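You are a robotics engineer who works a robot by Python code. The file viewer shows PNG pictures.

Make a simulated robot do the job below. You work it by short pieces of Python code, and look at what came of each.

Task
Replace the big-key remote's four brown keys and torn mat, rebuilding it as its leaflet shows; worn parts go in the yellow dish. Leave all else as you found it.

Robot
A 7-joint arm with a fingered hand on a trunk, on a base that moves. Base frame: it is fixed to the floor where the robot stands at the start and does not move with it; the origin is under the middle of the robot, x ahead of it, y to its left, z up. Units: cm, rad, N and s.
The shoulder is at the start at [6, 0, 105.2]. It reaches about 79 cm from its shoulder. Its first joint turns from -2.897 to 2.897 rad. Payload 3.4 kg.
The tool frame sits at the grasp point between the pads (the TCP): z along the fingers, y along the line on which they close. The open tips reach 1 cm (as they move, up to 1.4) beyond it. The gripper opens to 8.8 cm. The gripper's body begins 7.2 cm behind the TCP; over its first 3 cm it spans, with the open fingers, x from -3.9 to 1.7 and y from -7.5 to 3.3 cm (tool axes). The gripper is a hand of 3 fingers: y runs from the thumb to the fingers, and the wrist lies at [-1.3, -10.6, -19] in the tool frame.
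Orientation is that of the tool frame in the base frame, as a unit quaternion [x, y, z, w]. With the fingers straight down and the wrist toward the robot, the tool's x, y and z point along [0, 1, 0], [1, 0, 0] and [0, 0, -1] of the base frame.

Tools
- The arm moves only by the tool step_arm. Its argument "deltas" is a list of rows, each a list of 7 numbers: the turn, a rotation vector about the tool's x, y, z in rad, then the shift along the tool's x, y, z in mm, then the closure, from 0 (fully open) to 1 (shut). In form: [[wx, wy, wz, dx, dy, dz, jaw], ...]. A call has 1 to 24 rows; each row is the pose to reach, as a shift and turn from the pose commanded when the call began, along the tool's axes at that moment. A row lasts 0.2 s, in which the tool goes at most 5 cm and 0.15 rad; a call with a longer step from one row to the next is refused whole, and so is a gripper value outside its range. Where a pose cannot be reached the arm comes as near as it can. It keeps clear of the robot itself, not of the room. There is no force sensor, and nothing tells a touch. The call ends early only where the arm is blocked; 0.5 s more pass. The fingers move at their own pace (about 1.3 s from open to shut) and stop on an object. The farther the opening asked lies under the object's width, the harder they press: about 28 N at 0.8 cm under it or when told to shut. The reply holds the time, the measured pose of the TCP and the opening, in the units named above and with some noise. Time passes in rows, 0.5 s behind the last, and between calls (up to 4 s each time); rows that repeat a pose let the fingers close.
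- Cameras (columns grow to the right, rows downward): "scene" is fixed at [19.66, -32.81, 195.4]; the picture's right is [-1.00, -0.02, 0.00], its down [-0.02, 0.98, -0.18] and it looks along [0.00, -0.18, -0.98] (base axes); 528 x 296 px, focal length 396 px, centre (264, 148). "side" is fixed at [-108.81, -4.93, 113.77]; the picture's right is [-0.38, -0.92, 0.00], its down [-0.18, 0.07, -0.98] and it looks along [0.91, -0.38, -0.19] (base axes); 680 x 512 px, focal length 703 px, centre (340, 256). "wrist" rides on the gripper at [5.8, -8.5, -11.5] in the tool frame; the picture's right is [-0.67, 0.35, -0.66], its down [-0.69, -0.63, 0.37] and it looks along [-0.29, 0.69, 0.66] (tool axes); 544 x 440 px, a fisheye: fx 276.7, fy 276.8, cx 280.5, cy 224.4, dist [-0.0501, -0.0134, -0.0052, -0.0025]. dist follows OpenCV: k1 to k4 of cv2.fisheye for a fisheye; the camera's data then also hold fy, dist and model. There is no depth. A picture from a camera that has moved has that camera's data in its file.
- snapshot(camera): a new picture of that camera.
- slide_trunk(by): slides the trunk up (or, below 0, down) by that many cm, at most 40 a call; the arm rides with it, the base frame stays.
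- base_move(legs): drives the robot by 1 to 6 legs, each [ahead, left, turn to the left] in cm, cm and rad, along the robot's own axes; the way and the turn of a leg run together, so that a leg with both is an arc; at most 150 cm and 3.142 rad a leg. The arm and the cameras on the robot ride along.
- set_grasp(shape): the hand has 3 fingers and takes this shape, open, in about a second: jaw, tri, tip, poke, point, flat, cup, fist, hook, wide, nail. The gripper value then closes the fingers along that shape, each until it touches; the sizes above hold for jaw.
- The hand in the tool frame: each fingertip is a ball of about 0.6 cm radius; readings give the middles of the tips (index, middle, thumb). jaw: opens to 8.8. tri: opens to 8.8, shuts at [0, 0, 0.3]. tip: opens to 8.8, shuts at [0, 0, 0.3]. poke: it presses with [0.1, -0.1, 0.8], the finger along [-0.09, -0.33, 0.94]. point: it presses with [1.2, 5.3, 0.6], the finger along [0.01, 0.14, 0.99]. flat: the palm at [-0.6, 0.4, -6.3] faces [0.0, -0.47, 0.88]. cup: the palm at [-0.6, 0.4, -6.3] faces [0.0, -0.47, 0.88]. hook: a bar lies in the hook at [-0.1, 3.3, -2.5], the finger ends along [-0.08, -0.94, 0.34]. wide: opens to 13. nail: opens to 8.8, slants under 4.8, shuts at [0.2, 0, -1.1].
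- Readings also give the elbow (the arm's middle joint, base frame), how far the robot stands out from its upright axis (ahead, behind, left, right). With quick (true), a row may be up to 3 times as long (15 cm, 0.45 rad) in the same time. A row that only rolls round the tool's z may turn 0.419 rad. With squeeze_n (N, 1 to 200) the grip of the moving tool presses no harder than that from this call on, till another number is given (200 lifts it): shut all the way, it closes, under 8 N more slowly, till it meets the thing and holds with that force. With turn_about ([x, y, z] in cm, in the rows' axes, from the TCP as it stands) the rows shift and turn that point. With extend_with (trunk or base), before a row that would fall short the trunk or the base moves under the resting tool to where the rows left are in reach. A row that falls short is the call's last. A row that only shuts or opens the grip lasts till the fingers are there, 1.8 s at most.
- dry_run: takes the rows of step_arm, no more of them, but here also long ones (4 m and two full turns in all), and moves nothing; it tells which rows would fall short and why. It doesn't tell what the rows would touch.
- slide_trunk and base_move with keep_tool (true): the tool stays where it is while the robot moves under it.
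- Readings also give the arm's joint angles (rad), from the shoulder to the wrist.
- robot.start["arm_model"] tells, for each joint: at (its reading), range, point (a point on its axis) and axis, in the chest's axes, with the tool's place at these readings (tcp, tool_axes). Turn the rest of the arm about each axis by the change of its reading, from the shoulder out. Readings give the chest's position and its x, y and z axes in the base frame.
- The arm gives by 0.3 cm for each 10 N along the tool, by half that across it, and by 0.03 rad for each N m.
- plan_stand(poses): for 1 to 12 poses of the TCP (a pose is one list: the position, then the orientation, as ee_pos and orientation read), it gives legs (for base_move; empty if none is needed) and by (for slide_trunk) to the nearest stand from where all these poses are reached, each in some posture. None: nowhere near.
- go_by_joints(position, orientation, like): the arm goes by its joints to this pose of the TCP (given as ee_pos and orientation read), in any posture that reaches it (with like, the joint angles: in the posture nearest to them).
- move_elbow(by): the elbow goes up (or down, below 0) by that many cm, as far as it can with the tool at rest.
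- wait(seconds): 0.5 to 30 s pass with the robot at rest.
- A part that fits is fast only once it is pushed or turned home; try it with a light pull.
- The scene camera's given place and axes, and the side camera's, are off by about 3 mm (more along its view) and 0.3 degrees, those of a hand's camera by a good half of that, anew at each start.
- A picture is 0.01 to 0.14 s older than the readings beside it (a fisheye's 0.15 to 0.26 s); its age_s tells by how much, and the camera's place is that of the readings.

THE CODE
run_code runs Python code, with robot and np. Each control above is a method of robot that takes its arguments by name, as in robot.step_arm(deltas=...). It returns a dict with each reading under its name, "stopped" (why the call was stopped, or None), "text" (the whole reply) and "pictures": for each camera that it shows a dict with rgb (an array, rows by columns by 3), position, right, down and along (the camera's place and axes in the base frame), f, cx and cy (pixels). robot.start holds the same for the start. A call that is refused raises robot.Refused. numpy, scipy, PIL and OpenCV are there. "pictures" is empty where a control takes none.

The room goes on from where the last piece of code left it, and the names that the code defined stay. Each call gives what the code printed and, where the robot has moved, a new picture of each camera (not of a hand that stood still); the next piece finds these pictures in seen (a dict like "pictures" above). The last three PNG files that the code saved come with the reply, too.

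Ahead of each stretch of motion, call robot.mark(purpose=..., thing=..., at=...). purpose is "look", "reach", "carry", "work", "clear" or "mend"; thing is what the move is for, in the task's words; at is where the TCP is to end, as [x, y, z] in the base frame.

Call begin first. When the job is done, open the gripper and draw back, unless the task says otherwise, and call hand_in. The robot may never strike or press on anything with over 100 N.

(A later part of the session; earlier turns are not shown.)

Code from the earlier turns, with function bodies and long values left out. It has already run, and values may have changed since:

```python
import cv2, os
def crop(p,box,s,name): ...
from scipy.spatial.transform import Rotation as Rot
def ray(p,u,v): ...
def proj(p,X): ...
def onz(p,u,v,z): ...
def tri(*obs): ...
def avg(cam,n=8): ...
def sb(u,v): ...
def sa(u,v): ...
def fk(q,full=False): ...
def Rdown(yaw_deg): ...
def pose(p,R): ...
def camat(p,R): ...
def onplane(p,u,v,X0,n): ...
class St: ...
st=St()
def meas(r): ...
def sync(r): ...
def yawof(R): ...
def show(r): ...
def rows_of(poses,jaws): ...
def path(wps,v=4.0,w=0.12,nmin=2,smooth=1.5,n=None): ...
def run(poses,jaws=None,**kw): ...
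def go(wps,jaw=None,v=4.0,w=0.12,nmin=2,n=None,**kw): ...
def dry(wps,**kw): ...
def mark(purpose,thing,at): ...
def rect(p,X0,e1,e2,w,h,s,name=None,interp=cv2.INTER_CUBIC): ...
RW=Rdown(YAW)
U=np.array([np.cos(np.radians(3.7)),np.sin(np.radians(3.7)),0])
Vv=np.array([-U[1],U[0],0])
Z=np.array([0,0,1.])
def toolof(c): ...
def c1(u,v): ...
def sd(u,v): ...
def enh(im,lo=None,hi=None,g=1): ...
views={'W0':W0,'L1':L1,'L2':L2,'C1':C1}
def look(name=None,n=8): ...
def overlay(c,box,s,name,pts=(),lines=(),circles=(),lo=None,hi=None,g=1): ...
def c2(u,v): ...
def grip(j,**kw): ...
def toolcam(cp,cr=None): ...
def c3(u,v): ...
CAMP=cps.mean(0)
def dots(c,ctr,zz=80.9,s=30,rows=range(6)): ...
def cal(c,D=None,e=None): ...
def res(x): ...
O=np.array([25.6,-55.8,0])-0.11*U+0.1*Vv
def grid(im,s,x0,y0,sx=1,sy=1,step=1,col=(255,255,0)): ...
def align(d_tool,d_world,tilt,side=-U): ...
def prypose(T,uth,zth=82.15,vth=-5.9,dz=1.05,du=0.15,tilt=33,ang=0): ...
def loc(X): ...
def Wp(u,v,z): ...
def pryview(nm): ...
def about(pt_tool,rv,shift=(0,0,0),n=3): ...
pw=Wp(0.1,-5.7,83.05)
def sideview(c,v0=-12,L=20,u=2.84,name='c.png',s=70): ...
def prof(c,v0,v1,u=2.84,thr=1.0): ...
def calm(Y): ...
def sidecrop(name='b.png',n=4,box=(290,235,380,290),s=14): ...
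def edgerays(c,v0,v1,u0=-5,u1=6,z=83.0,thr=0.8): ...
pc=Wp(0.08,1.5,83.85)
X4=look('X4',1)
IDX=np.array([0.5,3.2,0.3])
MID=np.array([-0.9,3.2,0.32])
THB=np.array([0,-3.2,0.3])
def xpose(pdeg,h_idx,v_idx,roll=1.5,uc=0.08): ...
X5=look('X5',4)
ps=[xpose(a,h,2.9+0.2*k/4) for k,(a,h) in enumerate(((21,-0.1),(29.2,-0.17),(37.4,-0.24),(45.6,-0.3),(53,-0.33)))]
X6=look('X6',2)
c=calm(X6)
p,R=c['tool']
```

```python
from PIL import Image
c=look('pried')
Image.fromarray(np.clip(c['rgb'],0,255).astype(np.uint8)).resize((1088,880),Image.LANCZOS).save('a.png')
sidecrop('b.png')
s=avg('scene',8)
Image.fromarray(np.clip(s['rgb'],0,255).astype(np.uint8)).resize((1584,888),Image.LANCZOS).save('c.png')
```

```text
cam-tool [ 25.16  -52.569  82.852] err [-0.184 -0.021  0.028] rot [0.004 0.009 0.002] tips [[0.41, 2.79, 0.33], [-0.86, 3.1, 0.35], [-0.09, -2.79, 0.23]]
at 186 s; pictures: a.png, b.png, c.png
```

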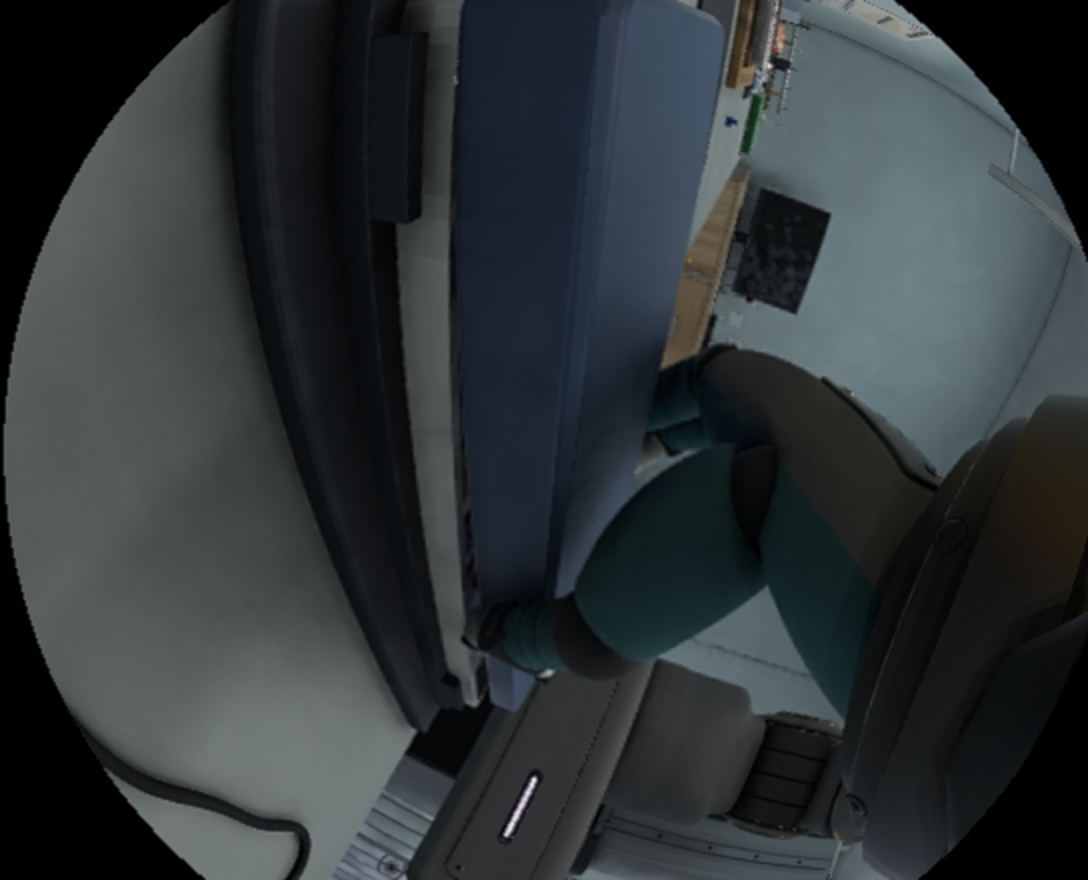

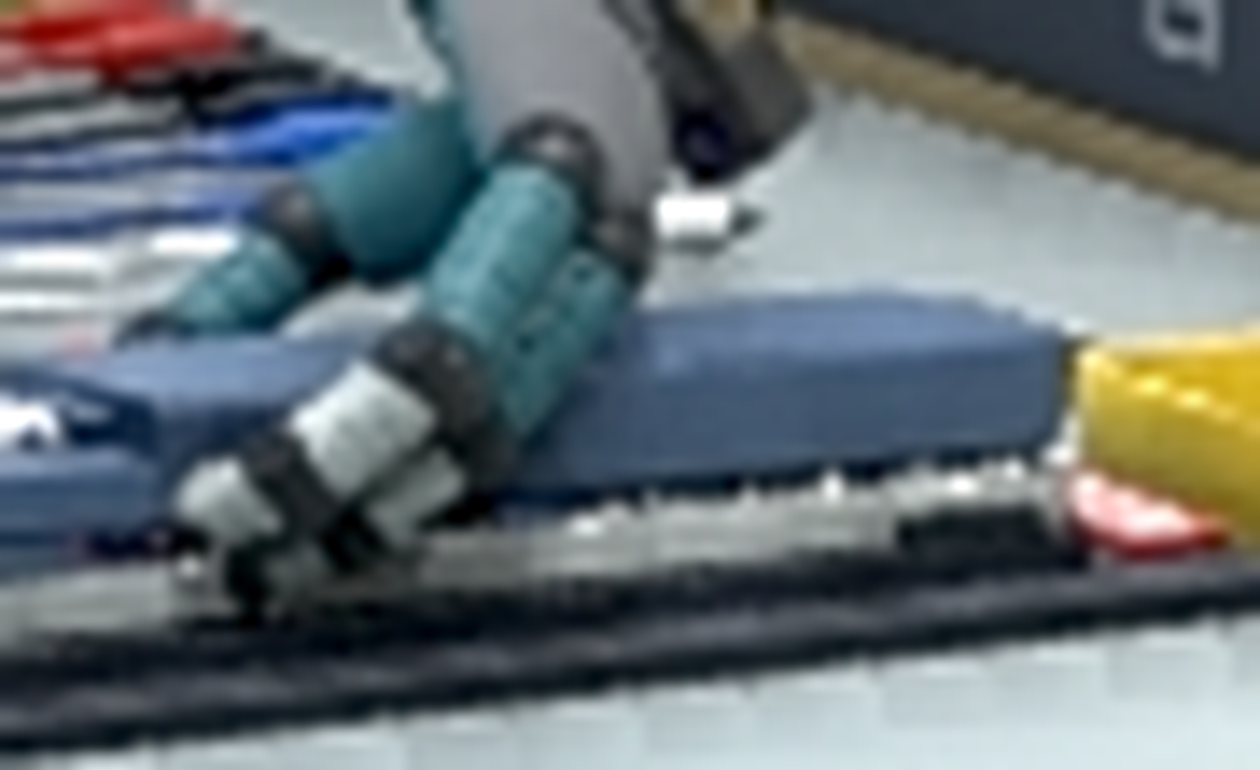

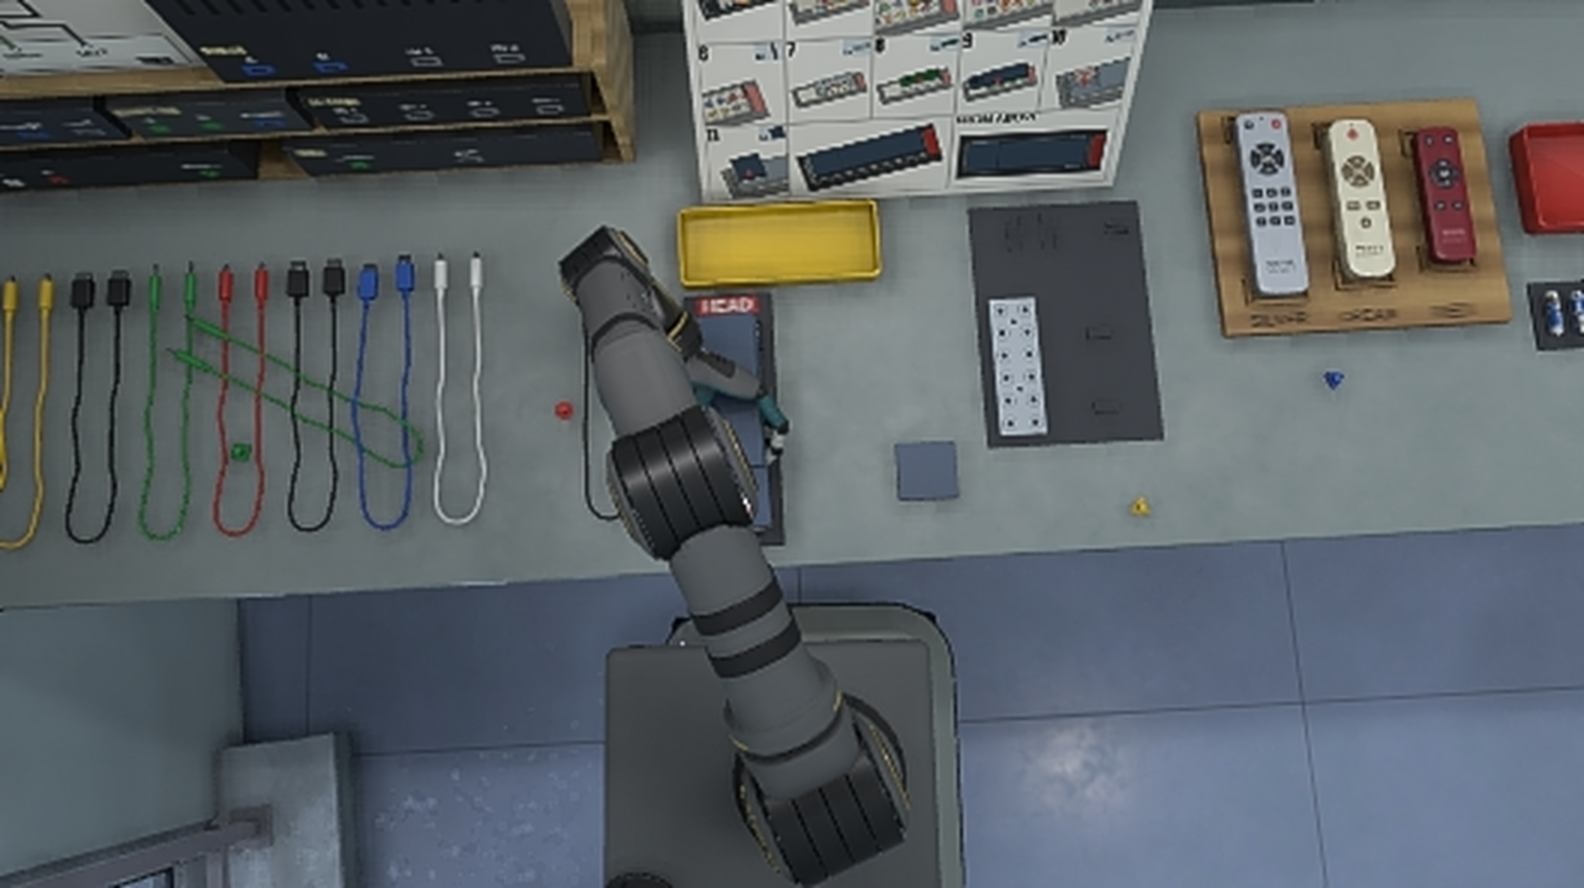

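```python
GB=Wp(0.08,2.6,83.8)
mark('reach','back shell of the big-key remote',GB)
grip(0.17)
go([(GB,RW)],jaw=0.17)
c=look('pre_back')
sidecrop('b.png')
sideview(cal(c),name='c.png')
Image.fromarray(enh(c['rgbf'],5,160,0.8)).resize((1088,880),Image.LANCZOS).save('a.png')
```

```text
t 187.9 p [ 25.37 -52.67  82.74] err [ 0.027 -0.122 -0.083] rerr [ 0.002 -0.     0.001] yaw -176.4 w 7.49 stop None q [-0.407, 1.014, -0.028, 1.384, -0.318, 1.747, 1.702] chest [16.61, -17.25, 105.1]
t 190.5 p [ 25.34 -53.25  83.61] err [-0.056 -0.142 -0.19 ] rerr [-0.003 -0.003 -0.002] yaw -176.2 w 7.32 stop None q [-0.686, 0.457, -0.141, 2.126, -0.588, 1.004, 2.524] chest [16.54, -17.15, 105.17]
cam-tool [ 25.345 -53.123  83.653] err [-0.051 -0.015 -0.147] rot [-0.    -0.002 -0.003] tips [[0.48, 4.19, 0.42], [-0.89, 4.33, 0.26], [-0.04, -4.45, 0.17]]
at 191 s; pictures: scene, wrist, side, b.png, c.png, a.png
```

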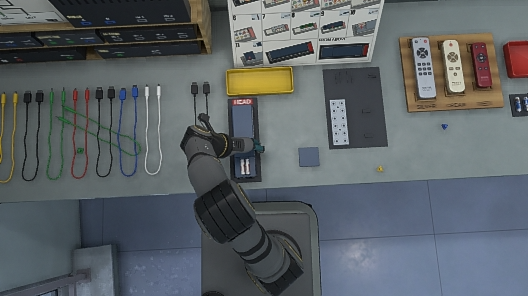

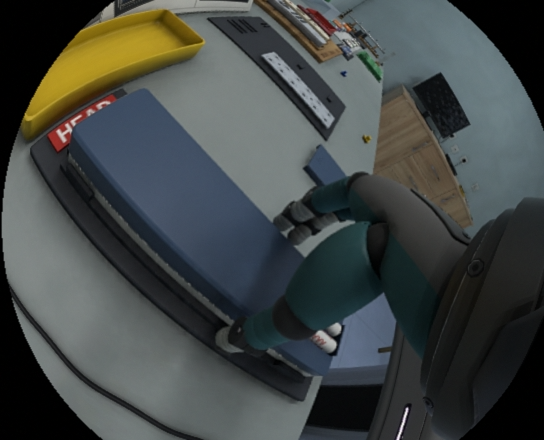

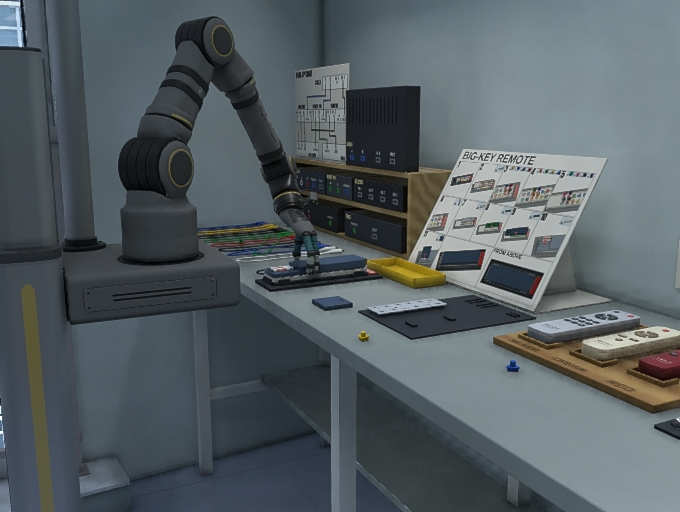

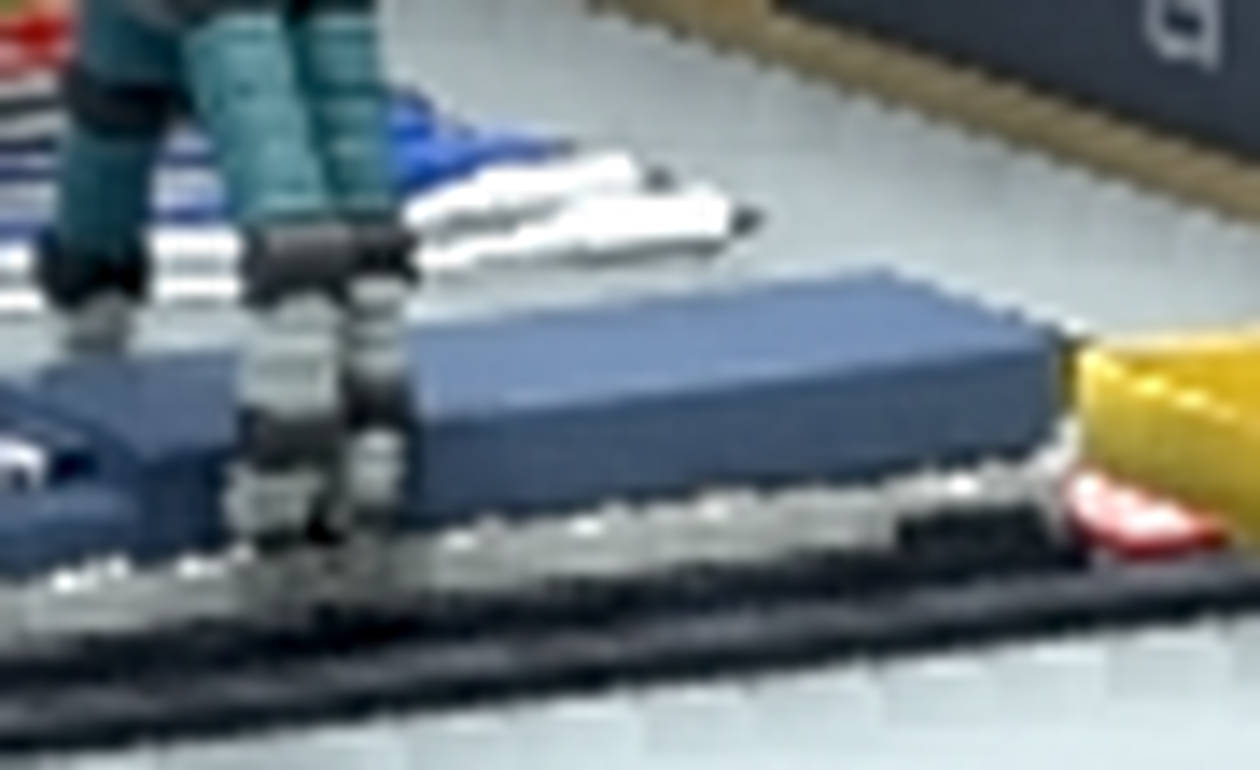

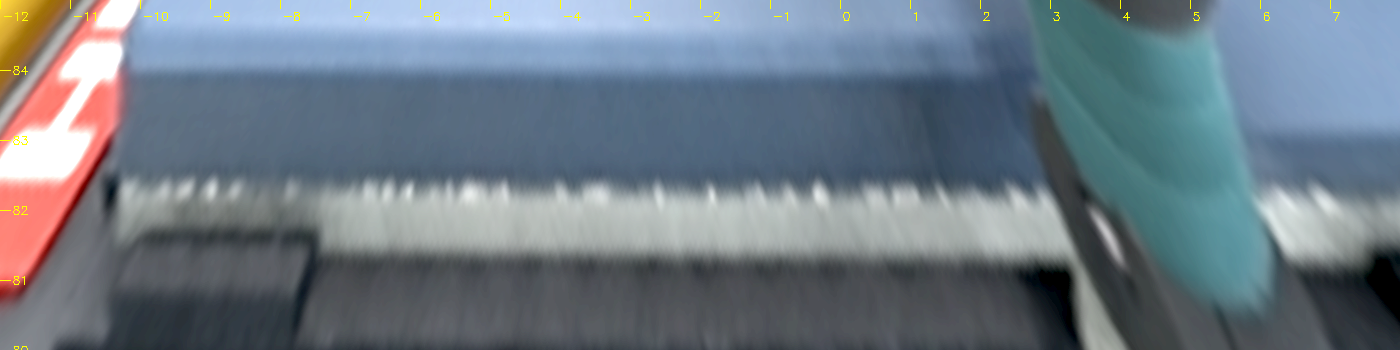

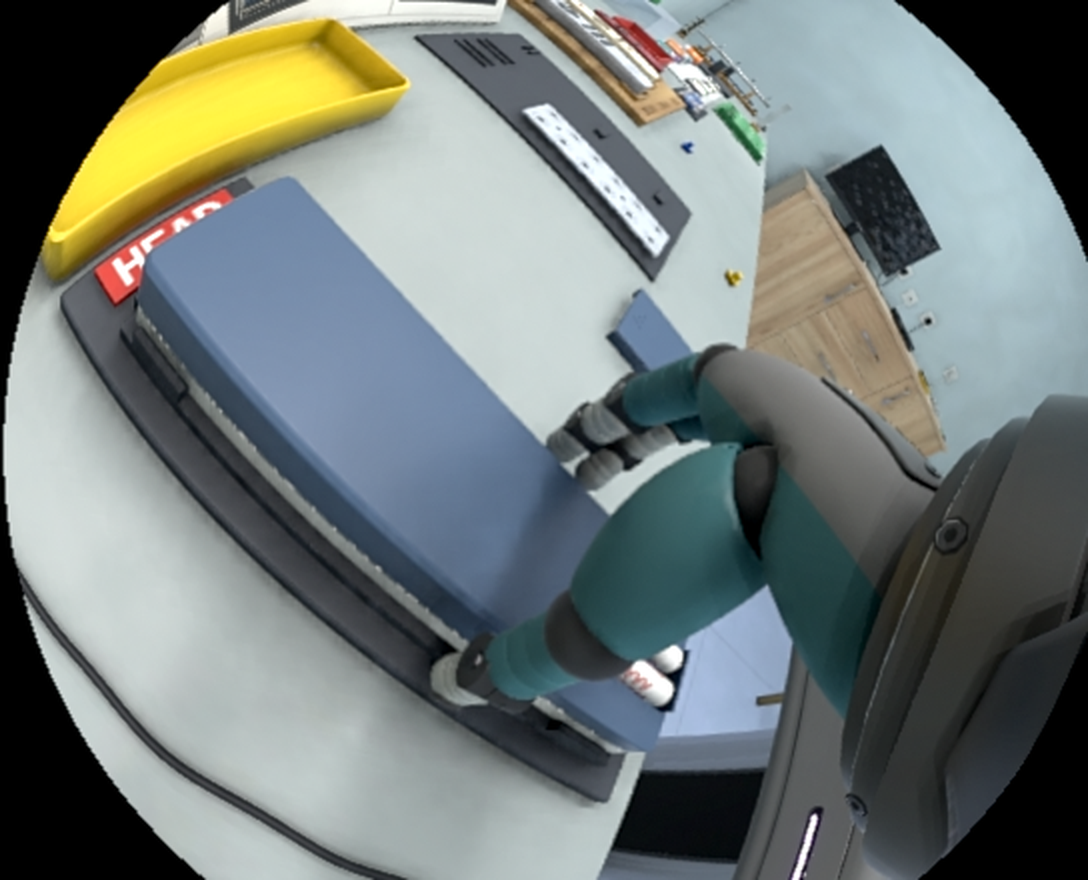

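```python
grip(1.0,squeeze_n=14)
cb0=look('back_gripped')
mark('carry','back shell of the big-key remote',GB+0.8*Z)
go([(GB+0.8*Z,RW)],n=3)
c=look('back_up')
sidecrop('b.png')
sideview(cal(c),name='c.png')
```

```text
t 192.0 p [ 25.36 -53.2   83.63] err [-0.036 -0.092 -0.17 ] rerr [-0.004 -0.004 -0.002] yaw -176.2 w 5.16 stop None q [-0.688, 0.457, -0.14, 2.124, -0.586, 1.007, 2.522] chest [16.53, -17.15, 105.18]
cam-tool [ 25.31  -53.251  83.796] err [-0.085 -0.144 -0.004] rot [-0.003 -0.001 -0.005] tips [[0.46, 3.23, 0.33], [-0.95, 3.14, 0.25], [0.04, -3.18, 0.32]]
t 199.6 p [ 25.43 -53.24  84.45] err [ 0.034 -0.132 -0.15 ] rerr [-0.004 -0.004 -0.005] yaw -176.0 w 4.91 stop None q [-0.688, 0.435, -0.14, 2.126, -0.583, 1.026, 2.51] chest [16.53, -17.15, 105.18]
cam-tool [ 25.326 -53.204  84.4  ] err [-0.07  -0.096 -0.2  ] rot [-0.002 -0.002 -0.004] tips [[0.46, 3.23, 0.33], [-0.95, 3.14, 0.25], [-0.1, -3.08, 0.15]]
at 200 s; pictures: scene, wrist, side, b.png, c.png
```

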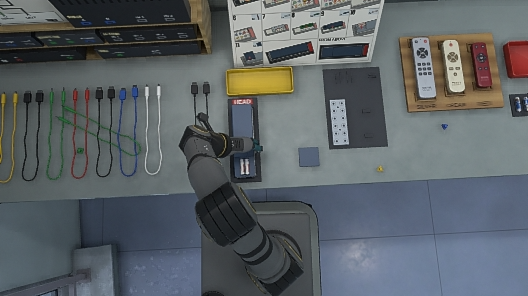

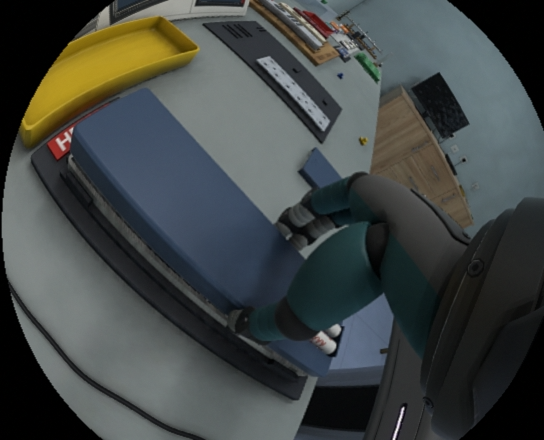

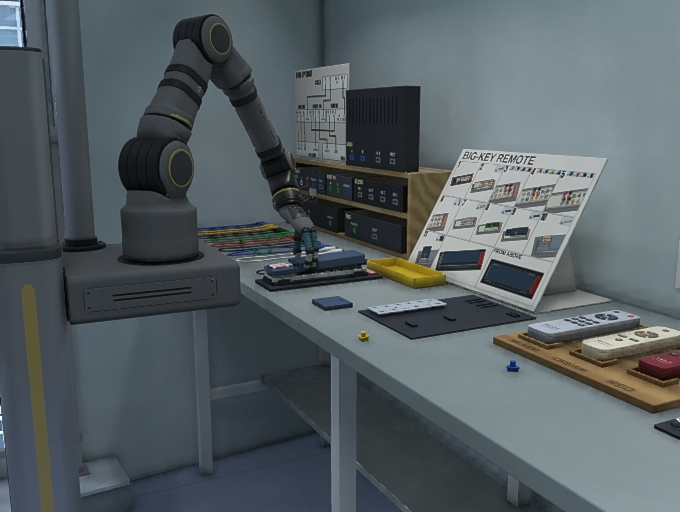

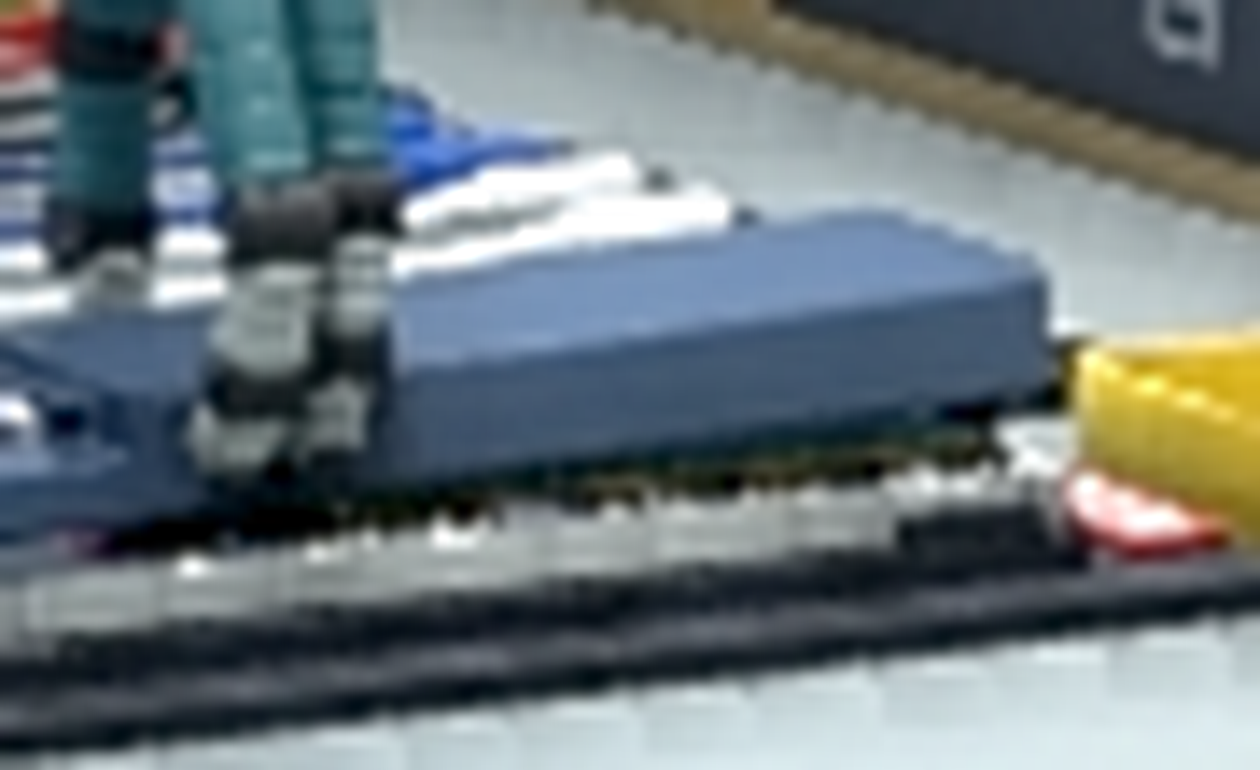

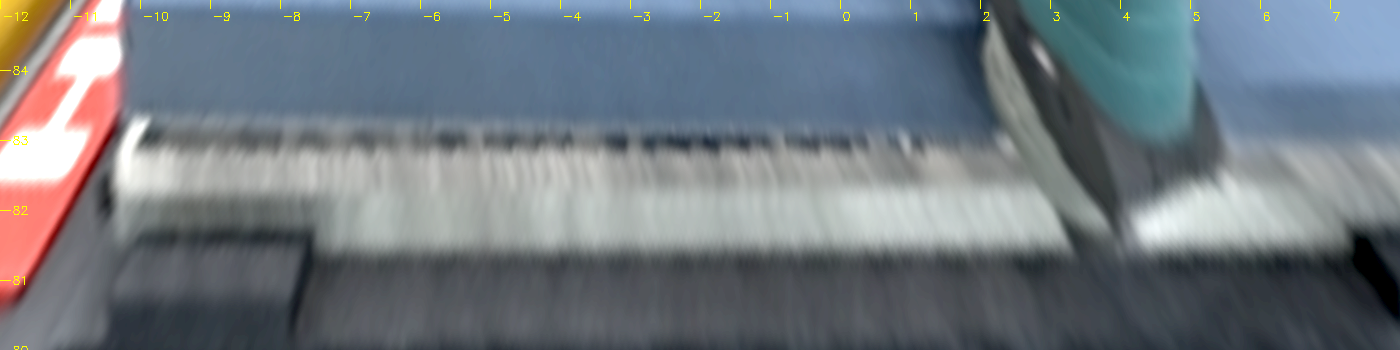

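```python
PB=Wp(-10.2,2.6,81.62)
mark('carry','back shell of the big-key remote',PB)
go([(GB+2.2*Z,RW),(Wp(-3,2.6,86.8),RW),(Wp(-8.6,2.6,86.0),RW),(Wp(-10.2,2.6,83.6),RW),(PB,RW)],v=1.6)
c=look('back_parked',n=3)
sidecrop('b.png',n=2,box=(255,240,395,320),s=9)
```

```text
t 202.4 p [ 14.92 -53.86  81.55] err [-0.217 -0.089 -0.07 ] rerr [-0.004 -0.004 -0.002] yaw -176.2 w 4.91 stop None q [-0.538, 0.452, -0.288, 2.276, -0.768, 0.763, 2.461] chest [16.52, -17.16, 105.18]
cam-tool [ 15.084 -53.854  81.606] err [-0.053 -0.083 -0.014] rot [-0.004 -0.002 -0.004] tips [[0.46, 3.23, 0.33], [-0.95, 3.14, 0.25], [-0.1, -3.08, 0.15]]
at 202 s; pictures: scene, wrist, side, b.png
```

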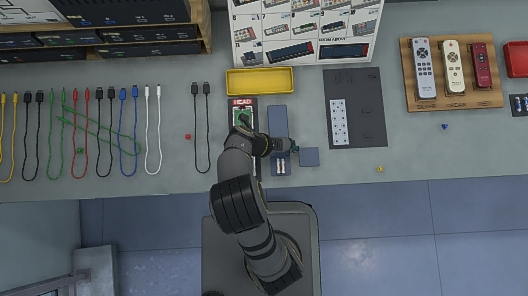

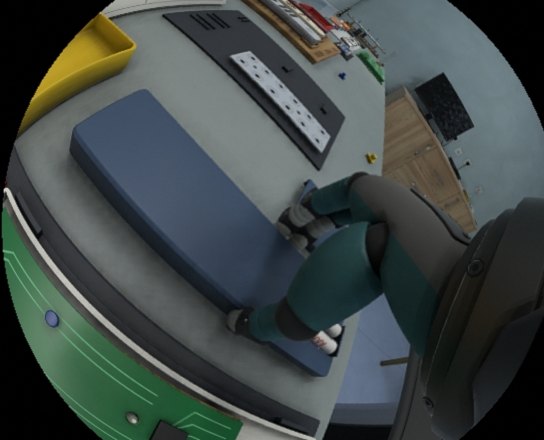

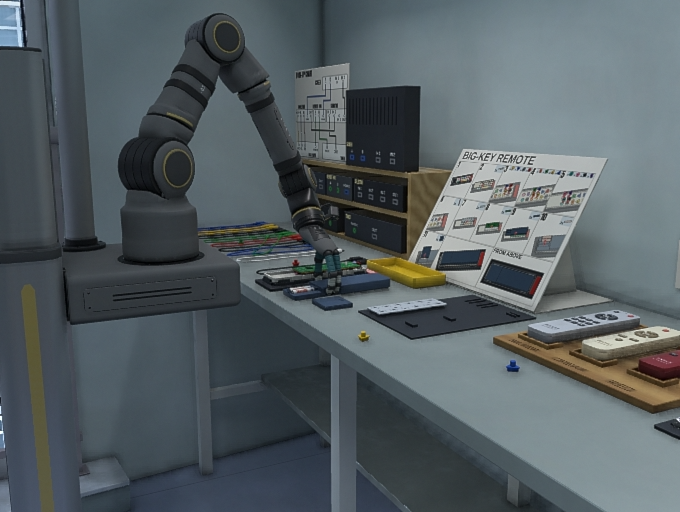

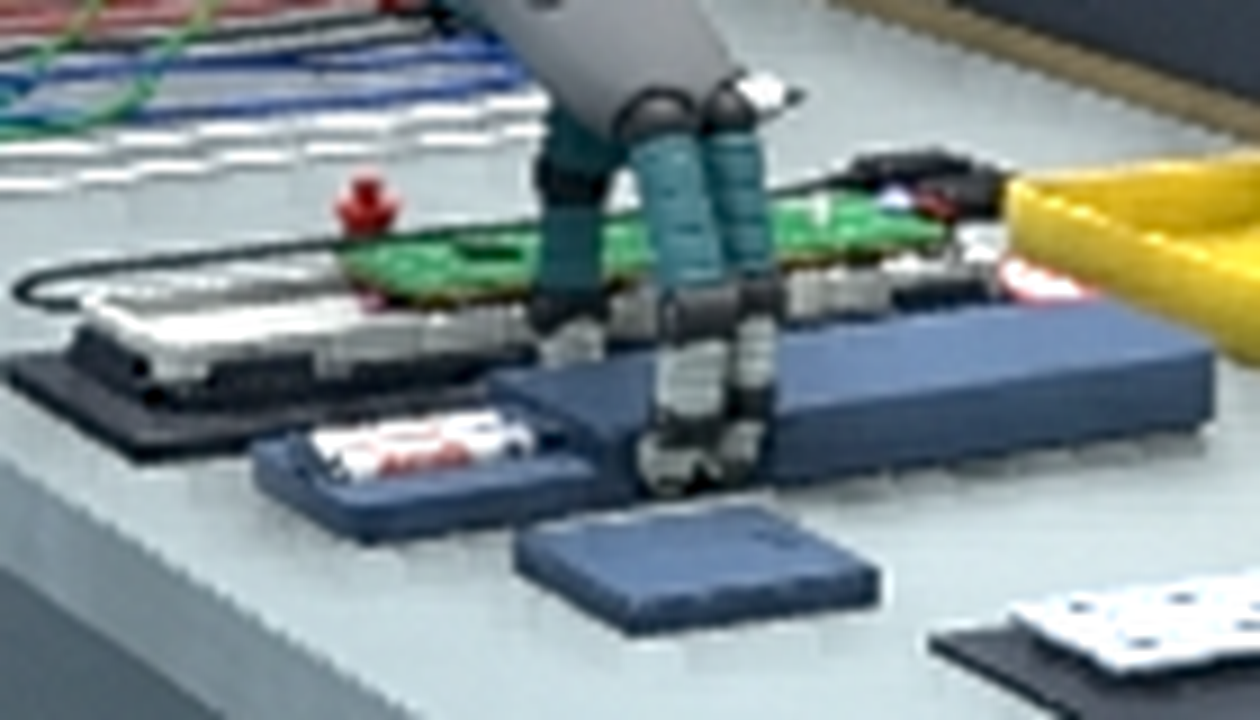

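```python
mark('clear','back shell of the big-key remote',PB+3*Z)
grip(0.2)
cbp=look('back_released',n=6)
P1=Wp(-6.0,1.0,86.0)
mark('reach','board of the big-key remote',P1)
go([(PB+2.6*Z,RW),(P1,RW)],jaw=0.2,v=2.5)
c=look('board1')
cc=cal(c)
im=rect(cc,Wp(4.5,-12,82.9),Vv,-U,24,9,60); Image.fromarray(grid(enh(im,5,200,0.8),60,-12,4.5,1,-1,1)).save('c.png')
Image.fromarray(enh(c['rgbf'],5,180,0.8)).resize((1088,880),Image.LANCZOS).save('a.png')
Sd=sidecrop('b.png',n=8,box=(255,240,395,320),s=9)
```

```text
t 203.5 p [ 14.92 -53.86  81.56] err [-0.217 -0.089 -0.06 ] rerr [-0.004 -0.004 -0.002] yaw -176.2 w 7.16 stop None q [-0.538, 0.452, -0.288, 2.276, -0.768, 0.763, 2.461] chest [16.52, -17.15, 105.18]
cam-tool [ 15.088 -53.848  81.612] err [-0.05  -0.077 -0.008] rot [-0.004 -0.002 -0.004] tips [[0.46, 4.07, 0.38], [-1.0, 4.1, 0.4], [-0.05, -4.27, 0.31]]
t 205.0 p [ 19.48 -55.19  85.85] err [ 0.048 -0.093 -0.15 ] rerr [-0.004 -0.004 -0.002] yaw -176.2 w 7.06 stop None q [-0.586, 0.367, -0.229, 2.176, -0.656, 0.962, 2.386] chest [16.52, -17.15, 105.18]
cam-tool [ 19.296 -55.138  85.905] err [-0.136 -0.041 -0.095] rot [-0.004 -0.002 -0.003] tips [[0.46, 4.07, 0.38], [-1.0, 4.1, 0.4], [-0.05, -4.27, 0.31]]
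at 205 s; pictures: scene, wrist, side, c.png, a.png, b.png
```

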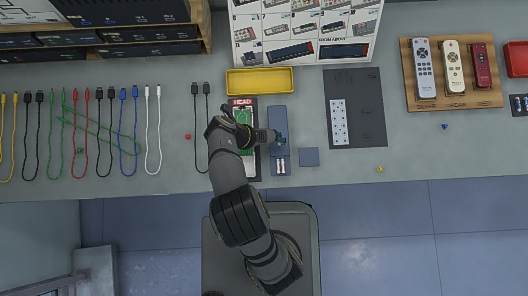

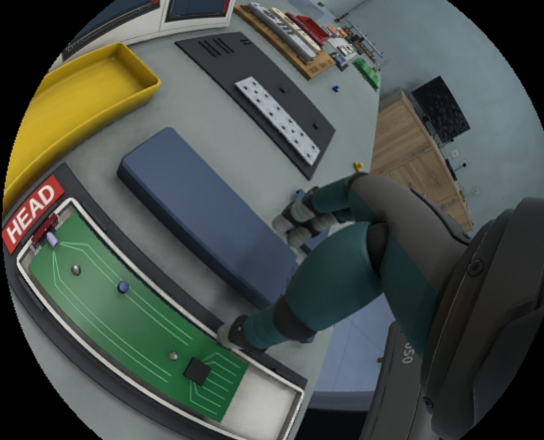

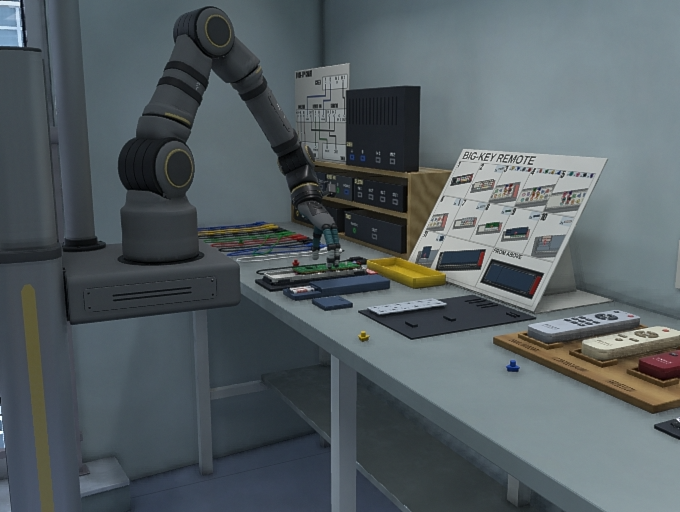

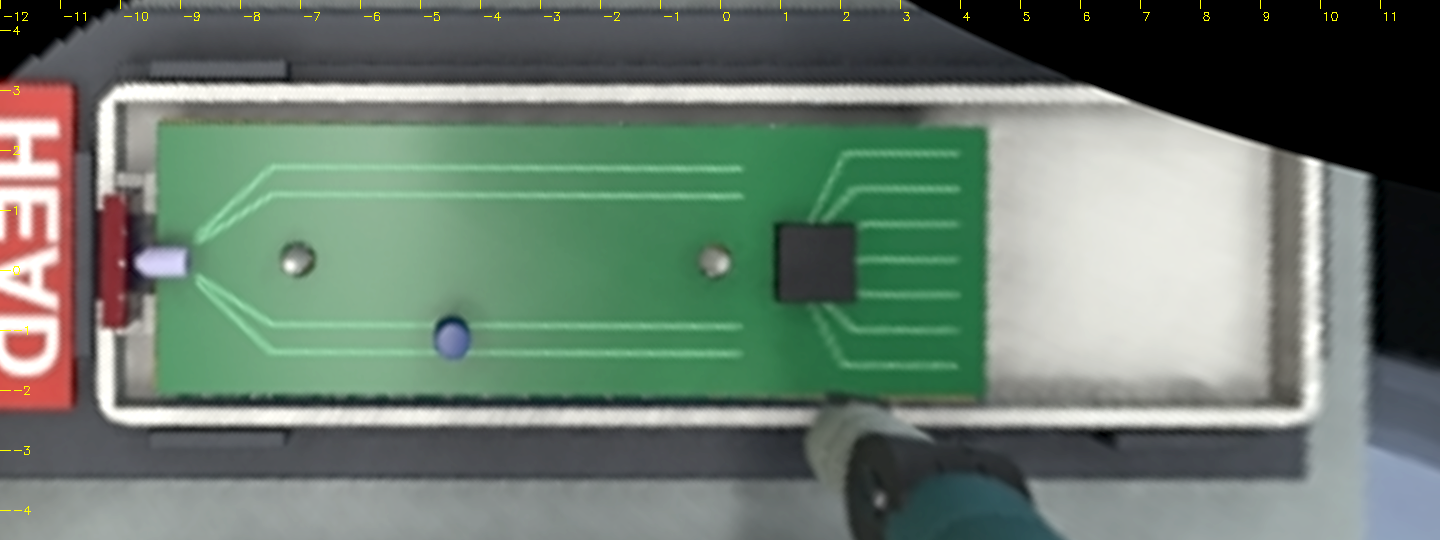

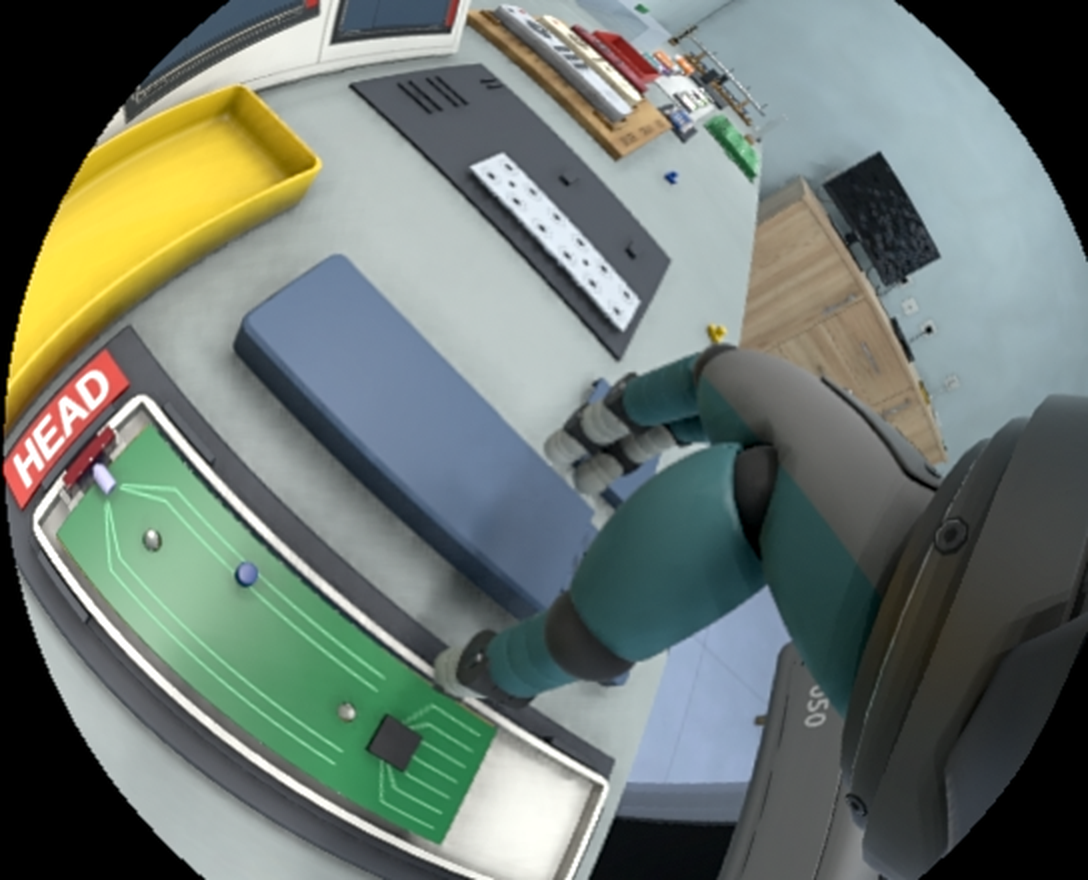

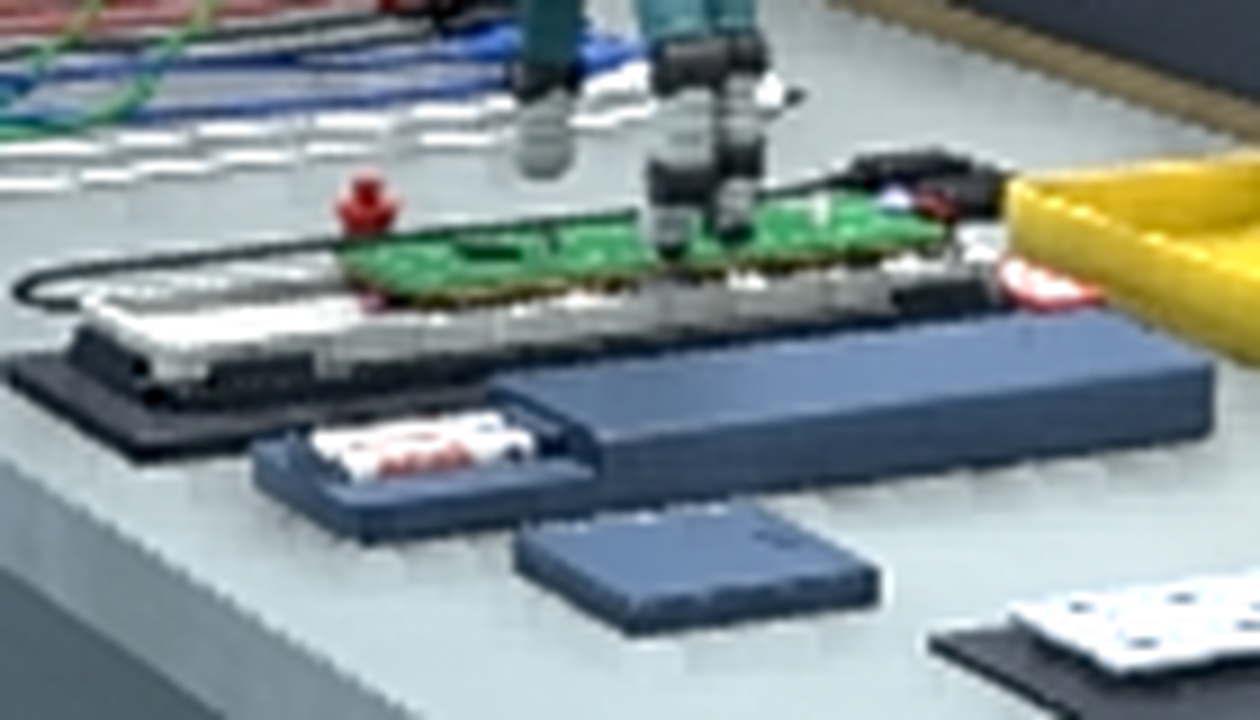

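```python
A=calm(views['back_released']); B=calm(views['board1'])
print(loc(A['position']),loc(B['position']))
def ncc(a,b,m):
    a=a[m]-a[m].mean(); b=b[m]-b[m].mean(); return (a*b).sum()/np.sqrt((a*a).sum()*(b*b).sum())
def hp(im): 
    g=im.astype(np.float32).mean(2); return cv2.GaussianBlur(g,(0,0),1)-cv2.GaussianBlur(g,(0,0),6)
for z in np.arange(82.3,83.4,0.1):
    a=hp(rect(A,Wp(1.9,-7,z),Vv,-U,7,3.7,40)); b=hp(rect(B,Wp(1.9,-7,z),Vv,-U,7,3.7,40))
    (dx,dy),rr=cv2.phaseCorrelate(a[60:],b[60:])
    print(round(z,2),round(dx/40,3),round(dy/40,3),round(rr,2))
z=82.8
ims=[grid(enh(rect(X,Wp(4.5,-12,z),Vv,-U,24,9,55),5,200,0.8),55,-12,4.5,1,-1,1) for X in (A,B)]
Image.fromarray(np.vstack(ims)).save('a.png')
crop(enh(A['rgbf'],5,180,0.8),(0,170,330,440),4,'b.png')
```

```text
[-1.689 -3.167 93.305] [ 2.592 -4.777 97.594]
82.3 -1.042 -0.001 -0.12
82.4 -0.026 -0.069 0.15
82.5 0.124 -0.048 -0.03
82.6 -0.115 -0.595 0.01
82.7 0.034 0.112 -0.03
82.8 -0.006 -0.185 0.1
82.9 -0.017 -0.219 0.12
83.0 -0.021 -0.264 0.1
83.1 -1.337 0.01 -0.12
83.2 -0.223 0.056 0.07
83.3 -0.003 0.217 0.02
83.4 -0.191 0.072 -0.03
at 205 s; pictures: a.png, b.png
```

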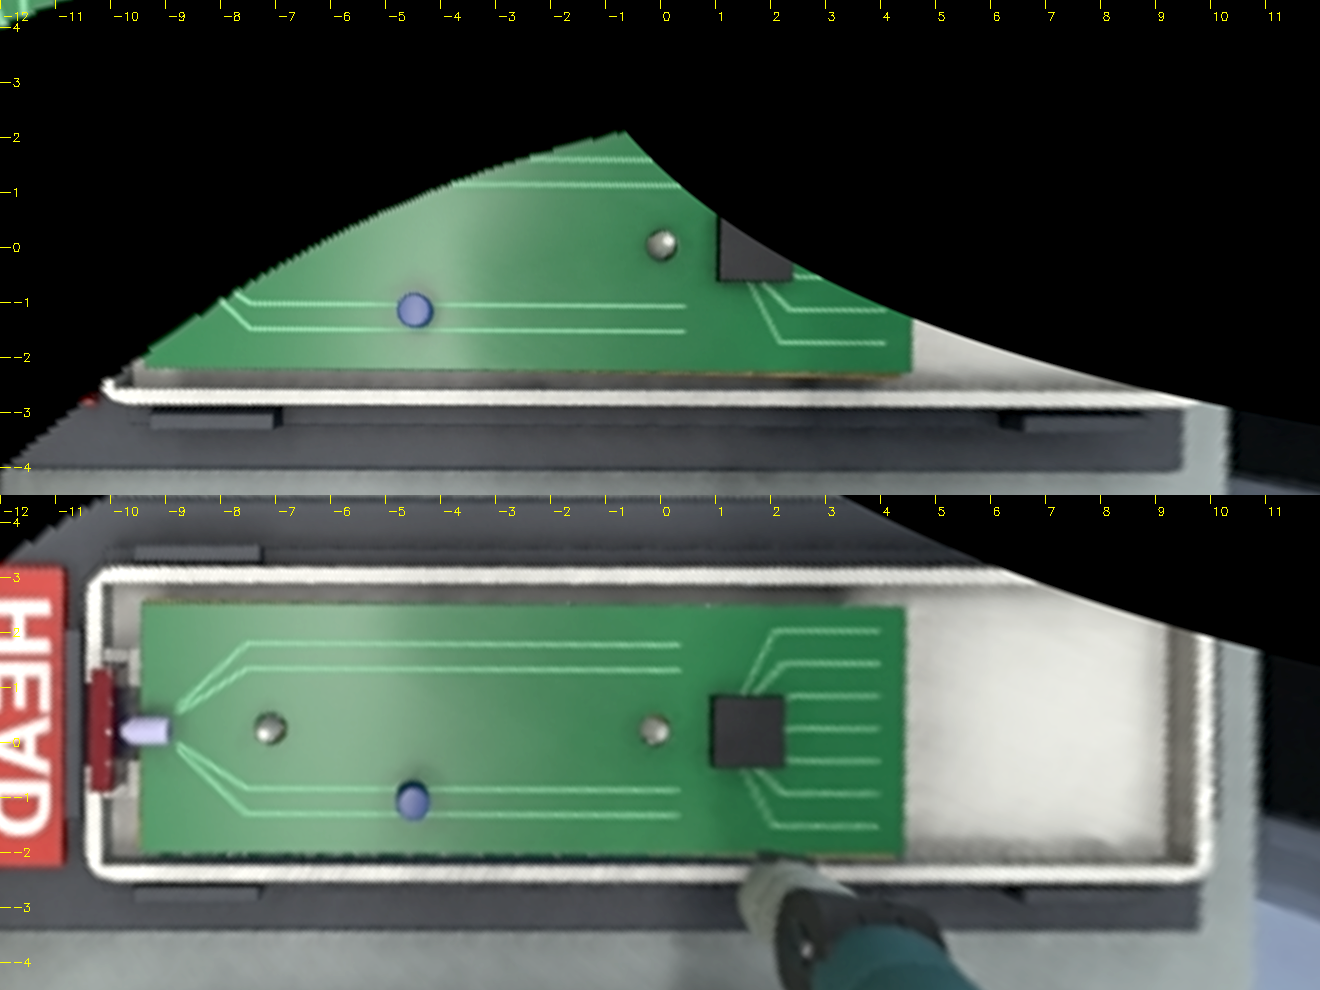

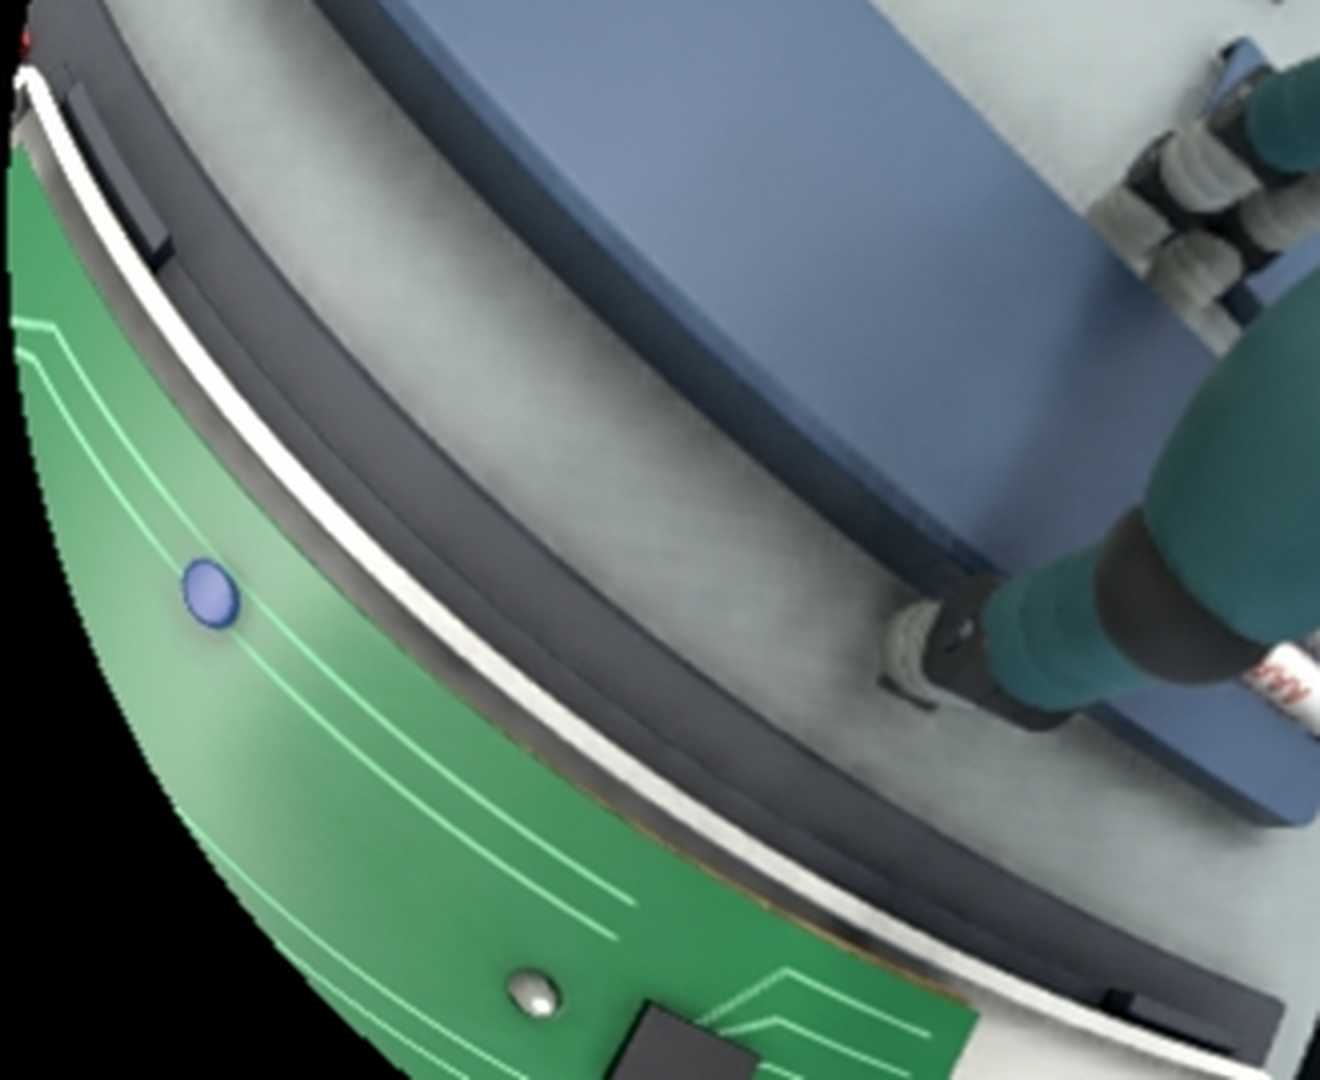

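```python
GP=Wp(0.08,-2.45,83.65)
mark('reach','board of the big-key remote',GP)
ps=path([(Wp(-0.6,-2.1,85.6),RW),(GP,RW)],v=1.6)
run(ps,list(np.linspace(0.22,0.33,len(ps))))
c=look('board2')
C=calm(c)
im=rect(C,O+2.35*U-11*Vv+84.2*Z,Vv,-Z,16,3.5,90); Image.fromarray(grid(enh(im,5,170,0.8),90,-11,84.2,1,-1,1)).save('c.png')
crop(enh(c['rgbf'],5,180,0.8),(100,150,400,440),4,'a.png')
Sd=sidecrop('b.png',n=8,box=(285,245,365,290),s=16)
```

```text
t 207.2 p [ 25.73 -58.14  83.52] err [ 0.008  0.007 -0.13 ] rerr [-0.004 -0.004 -0.002] yaw -176.2 w 5.9 stop None q [-0.637, 0.578, -0.164, 1.925, -0.567, 1.038, 2.417] chest [16.54, -17.16, 105.18]
cam-tool [ 25.694 -58.19   83.464] err [-0.027 -0.043 -0.186] rot [-0.004 -0.004 -0.003] tips [[0.48, 3.48, 0.27], [-0.91, 3.52, 0.4], [0.07, -3.48, 0.35]]
at 207 s; pictures: scene, wrist, side, c.png, a.png, b.png
```

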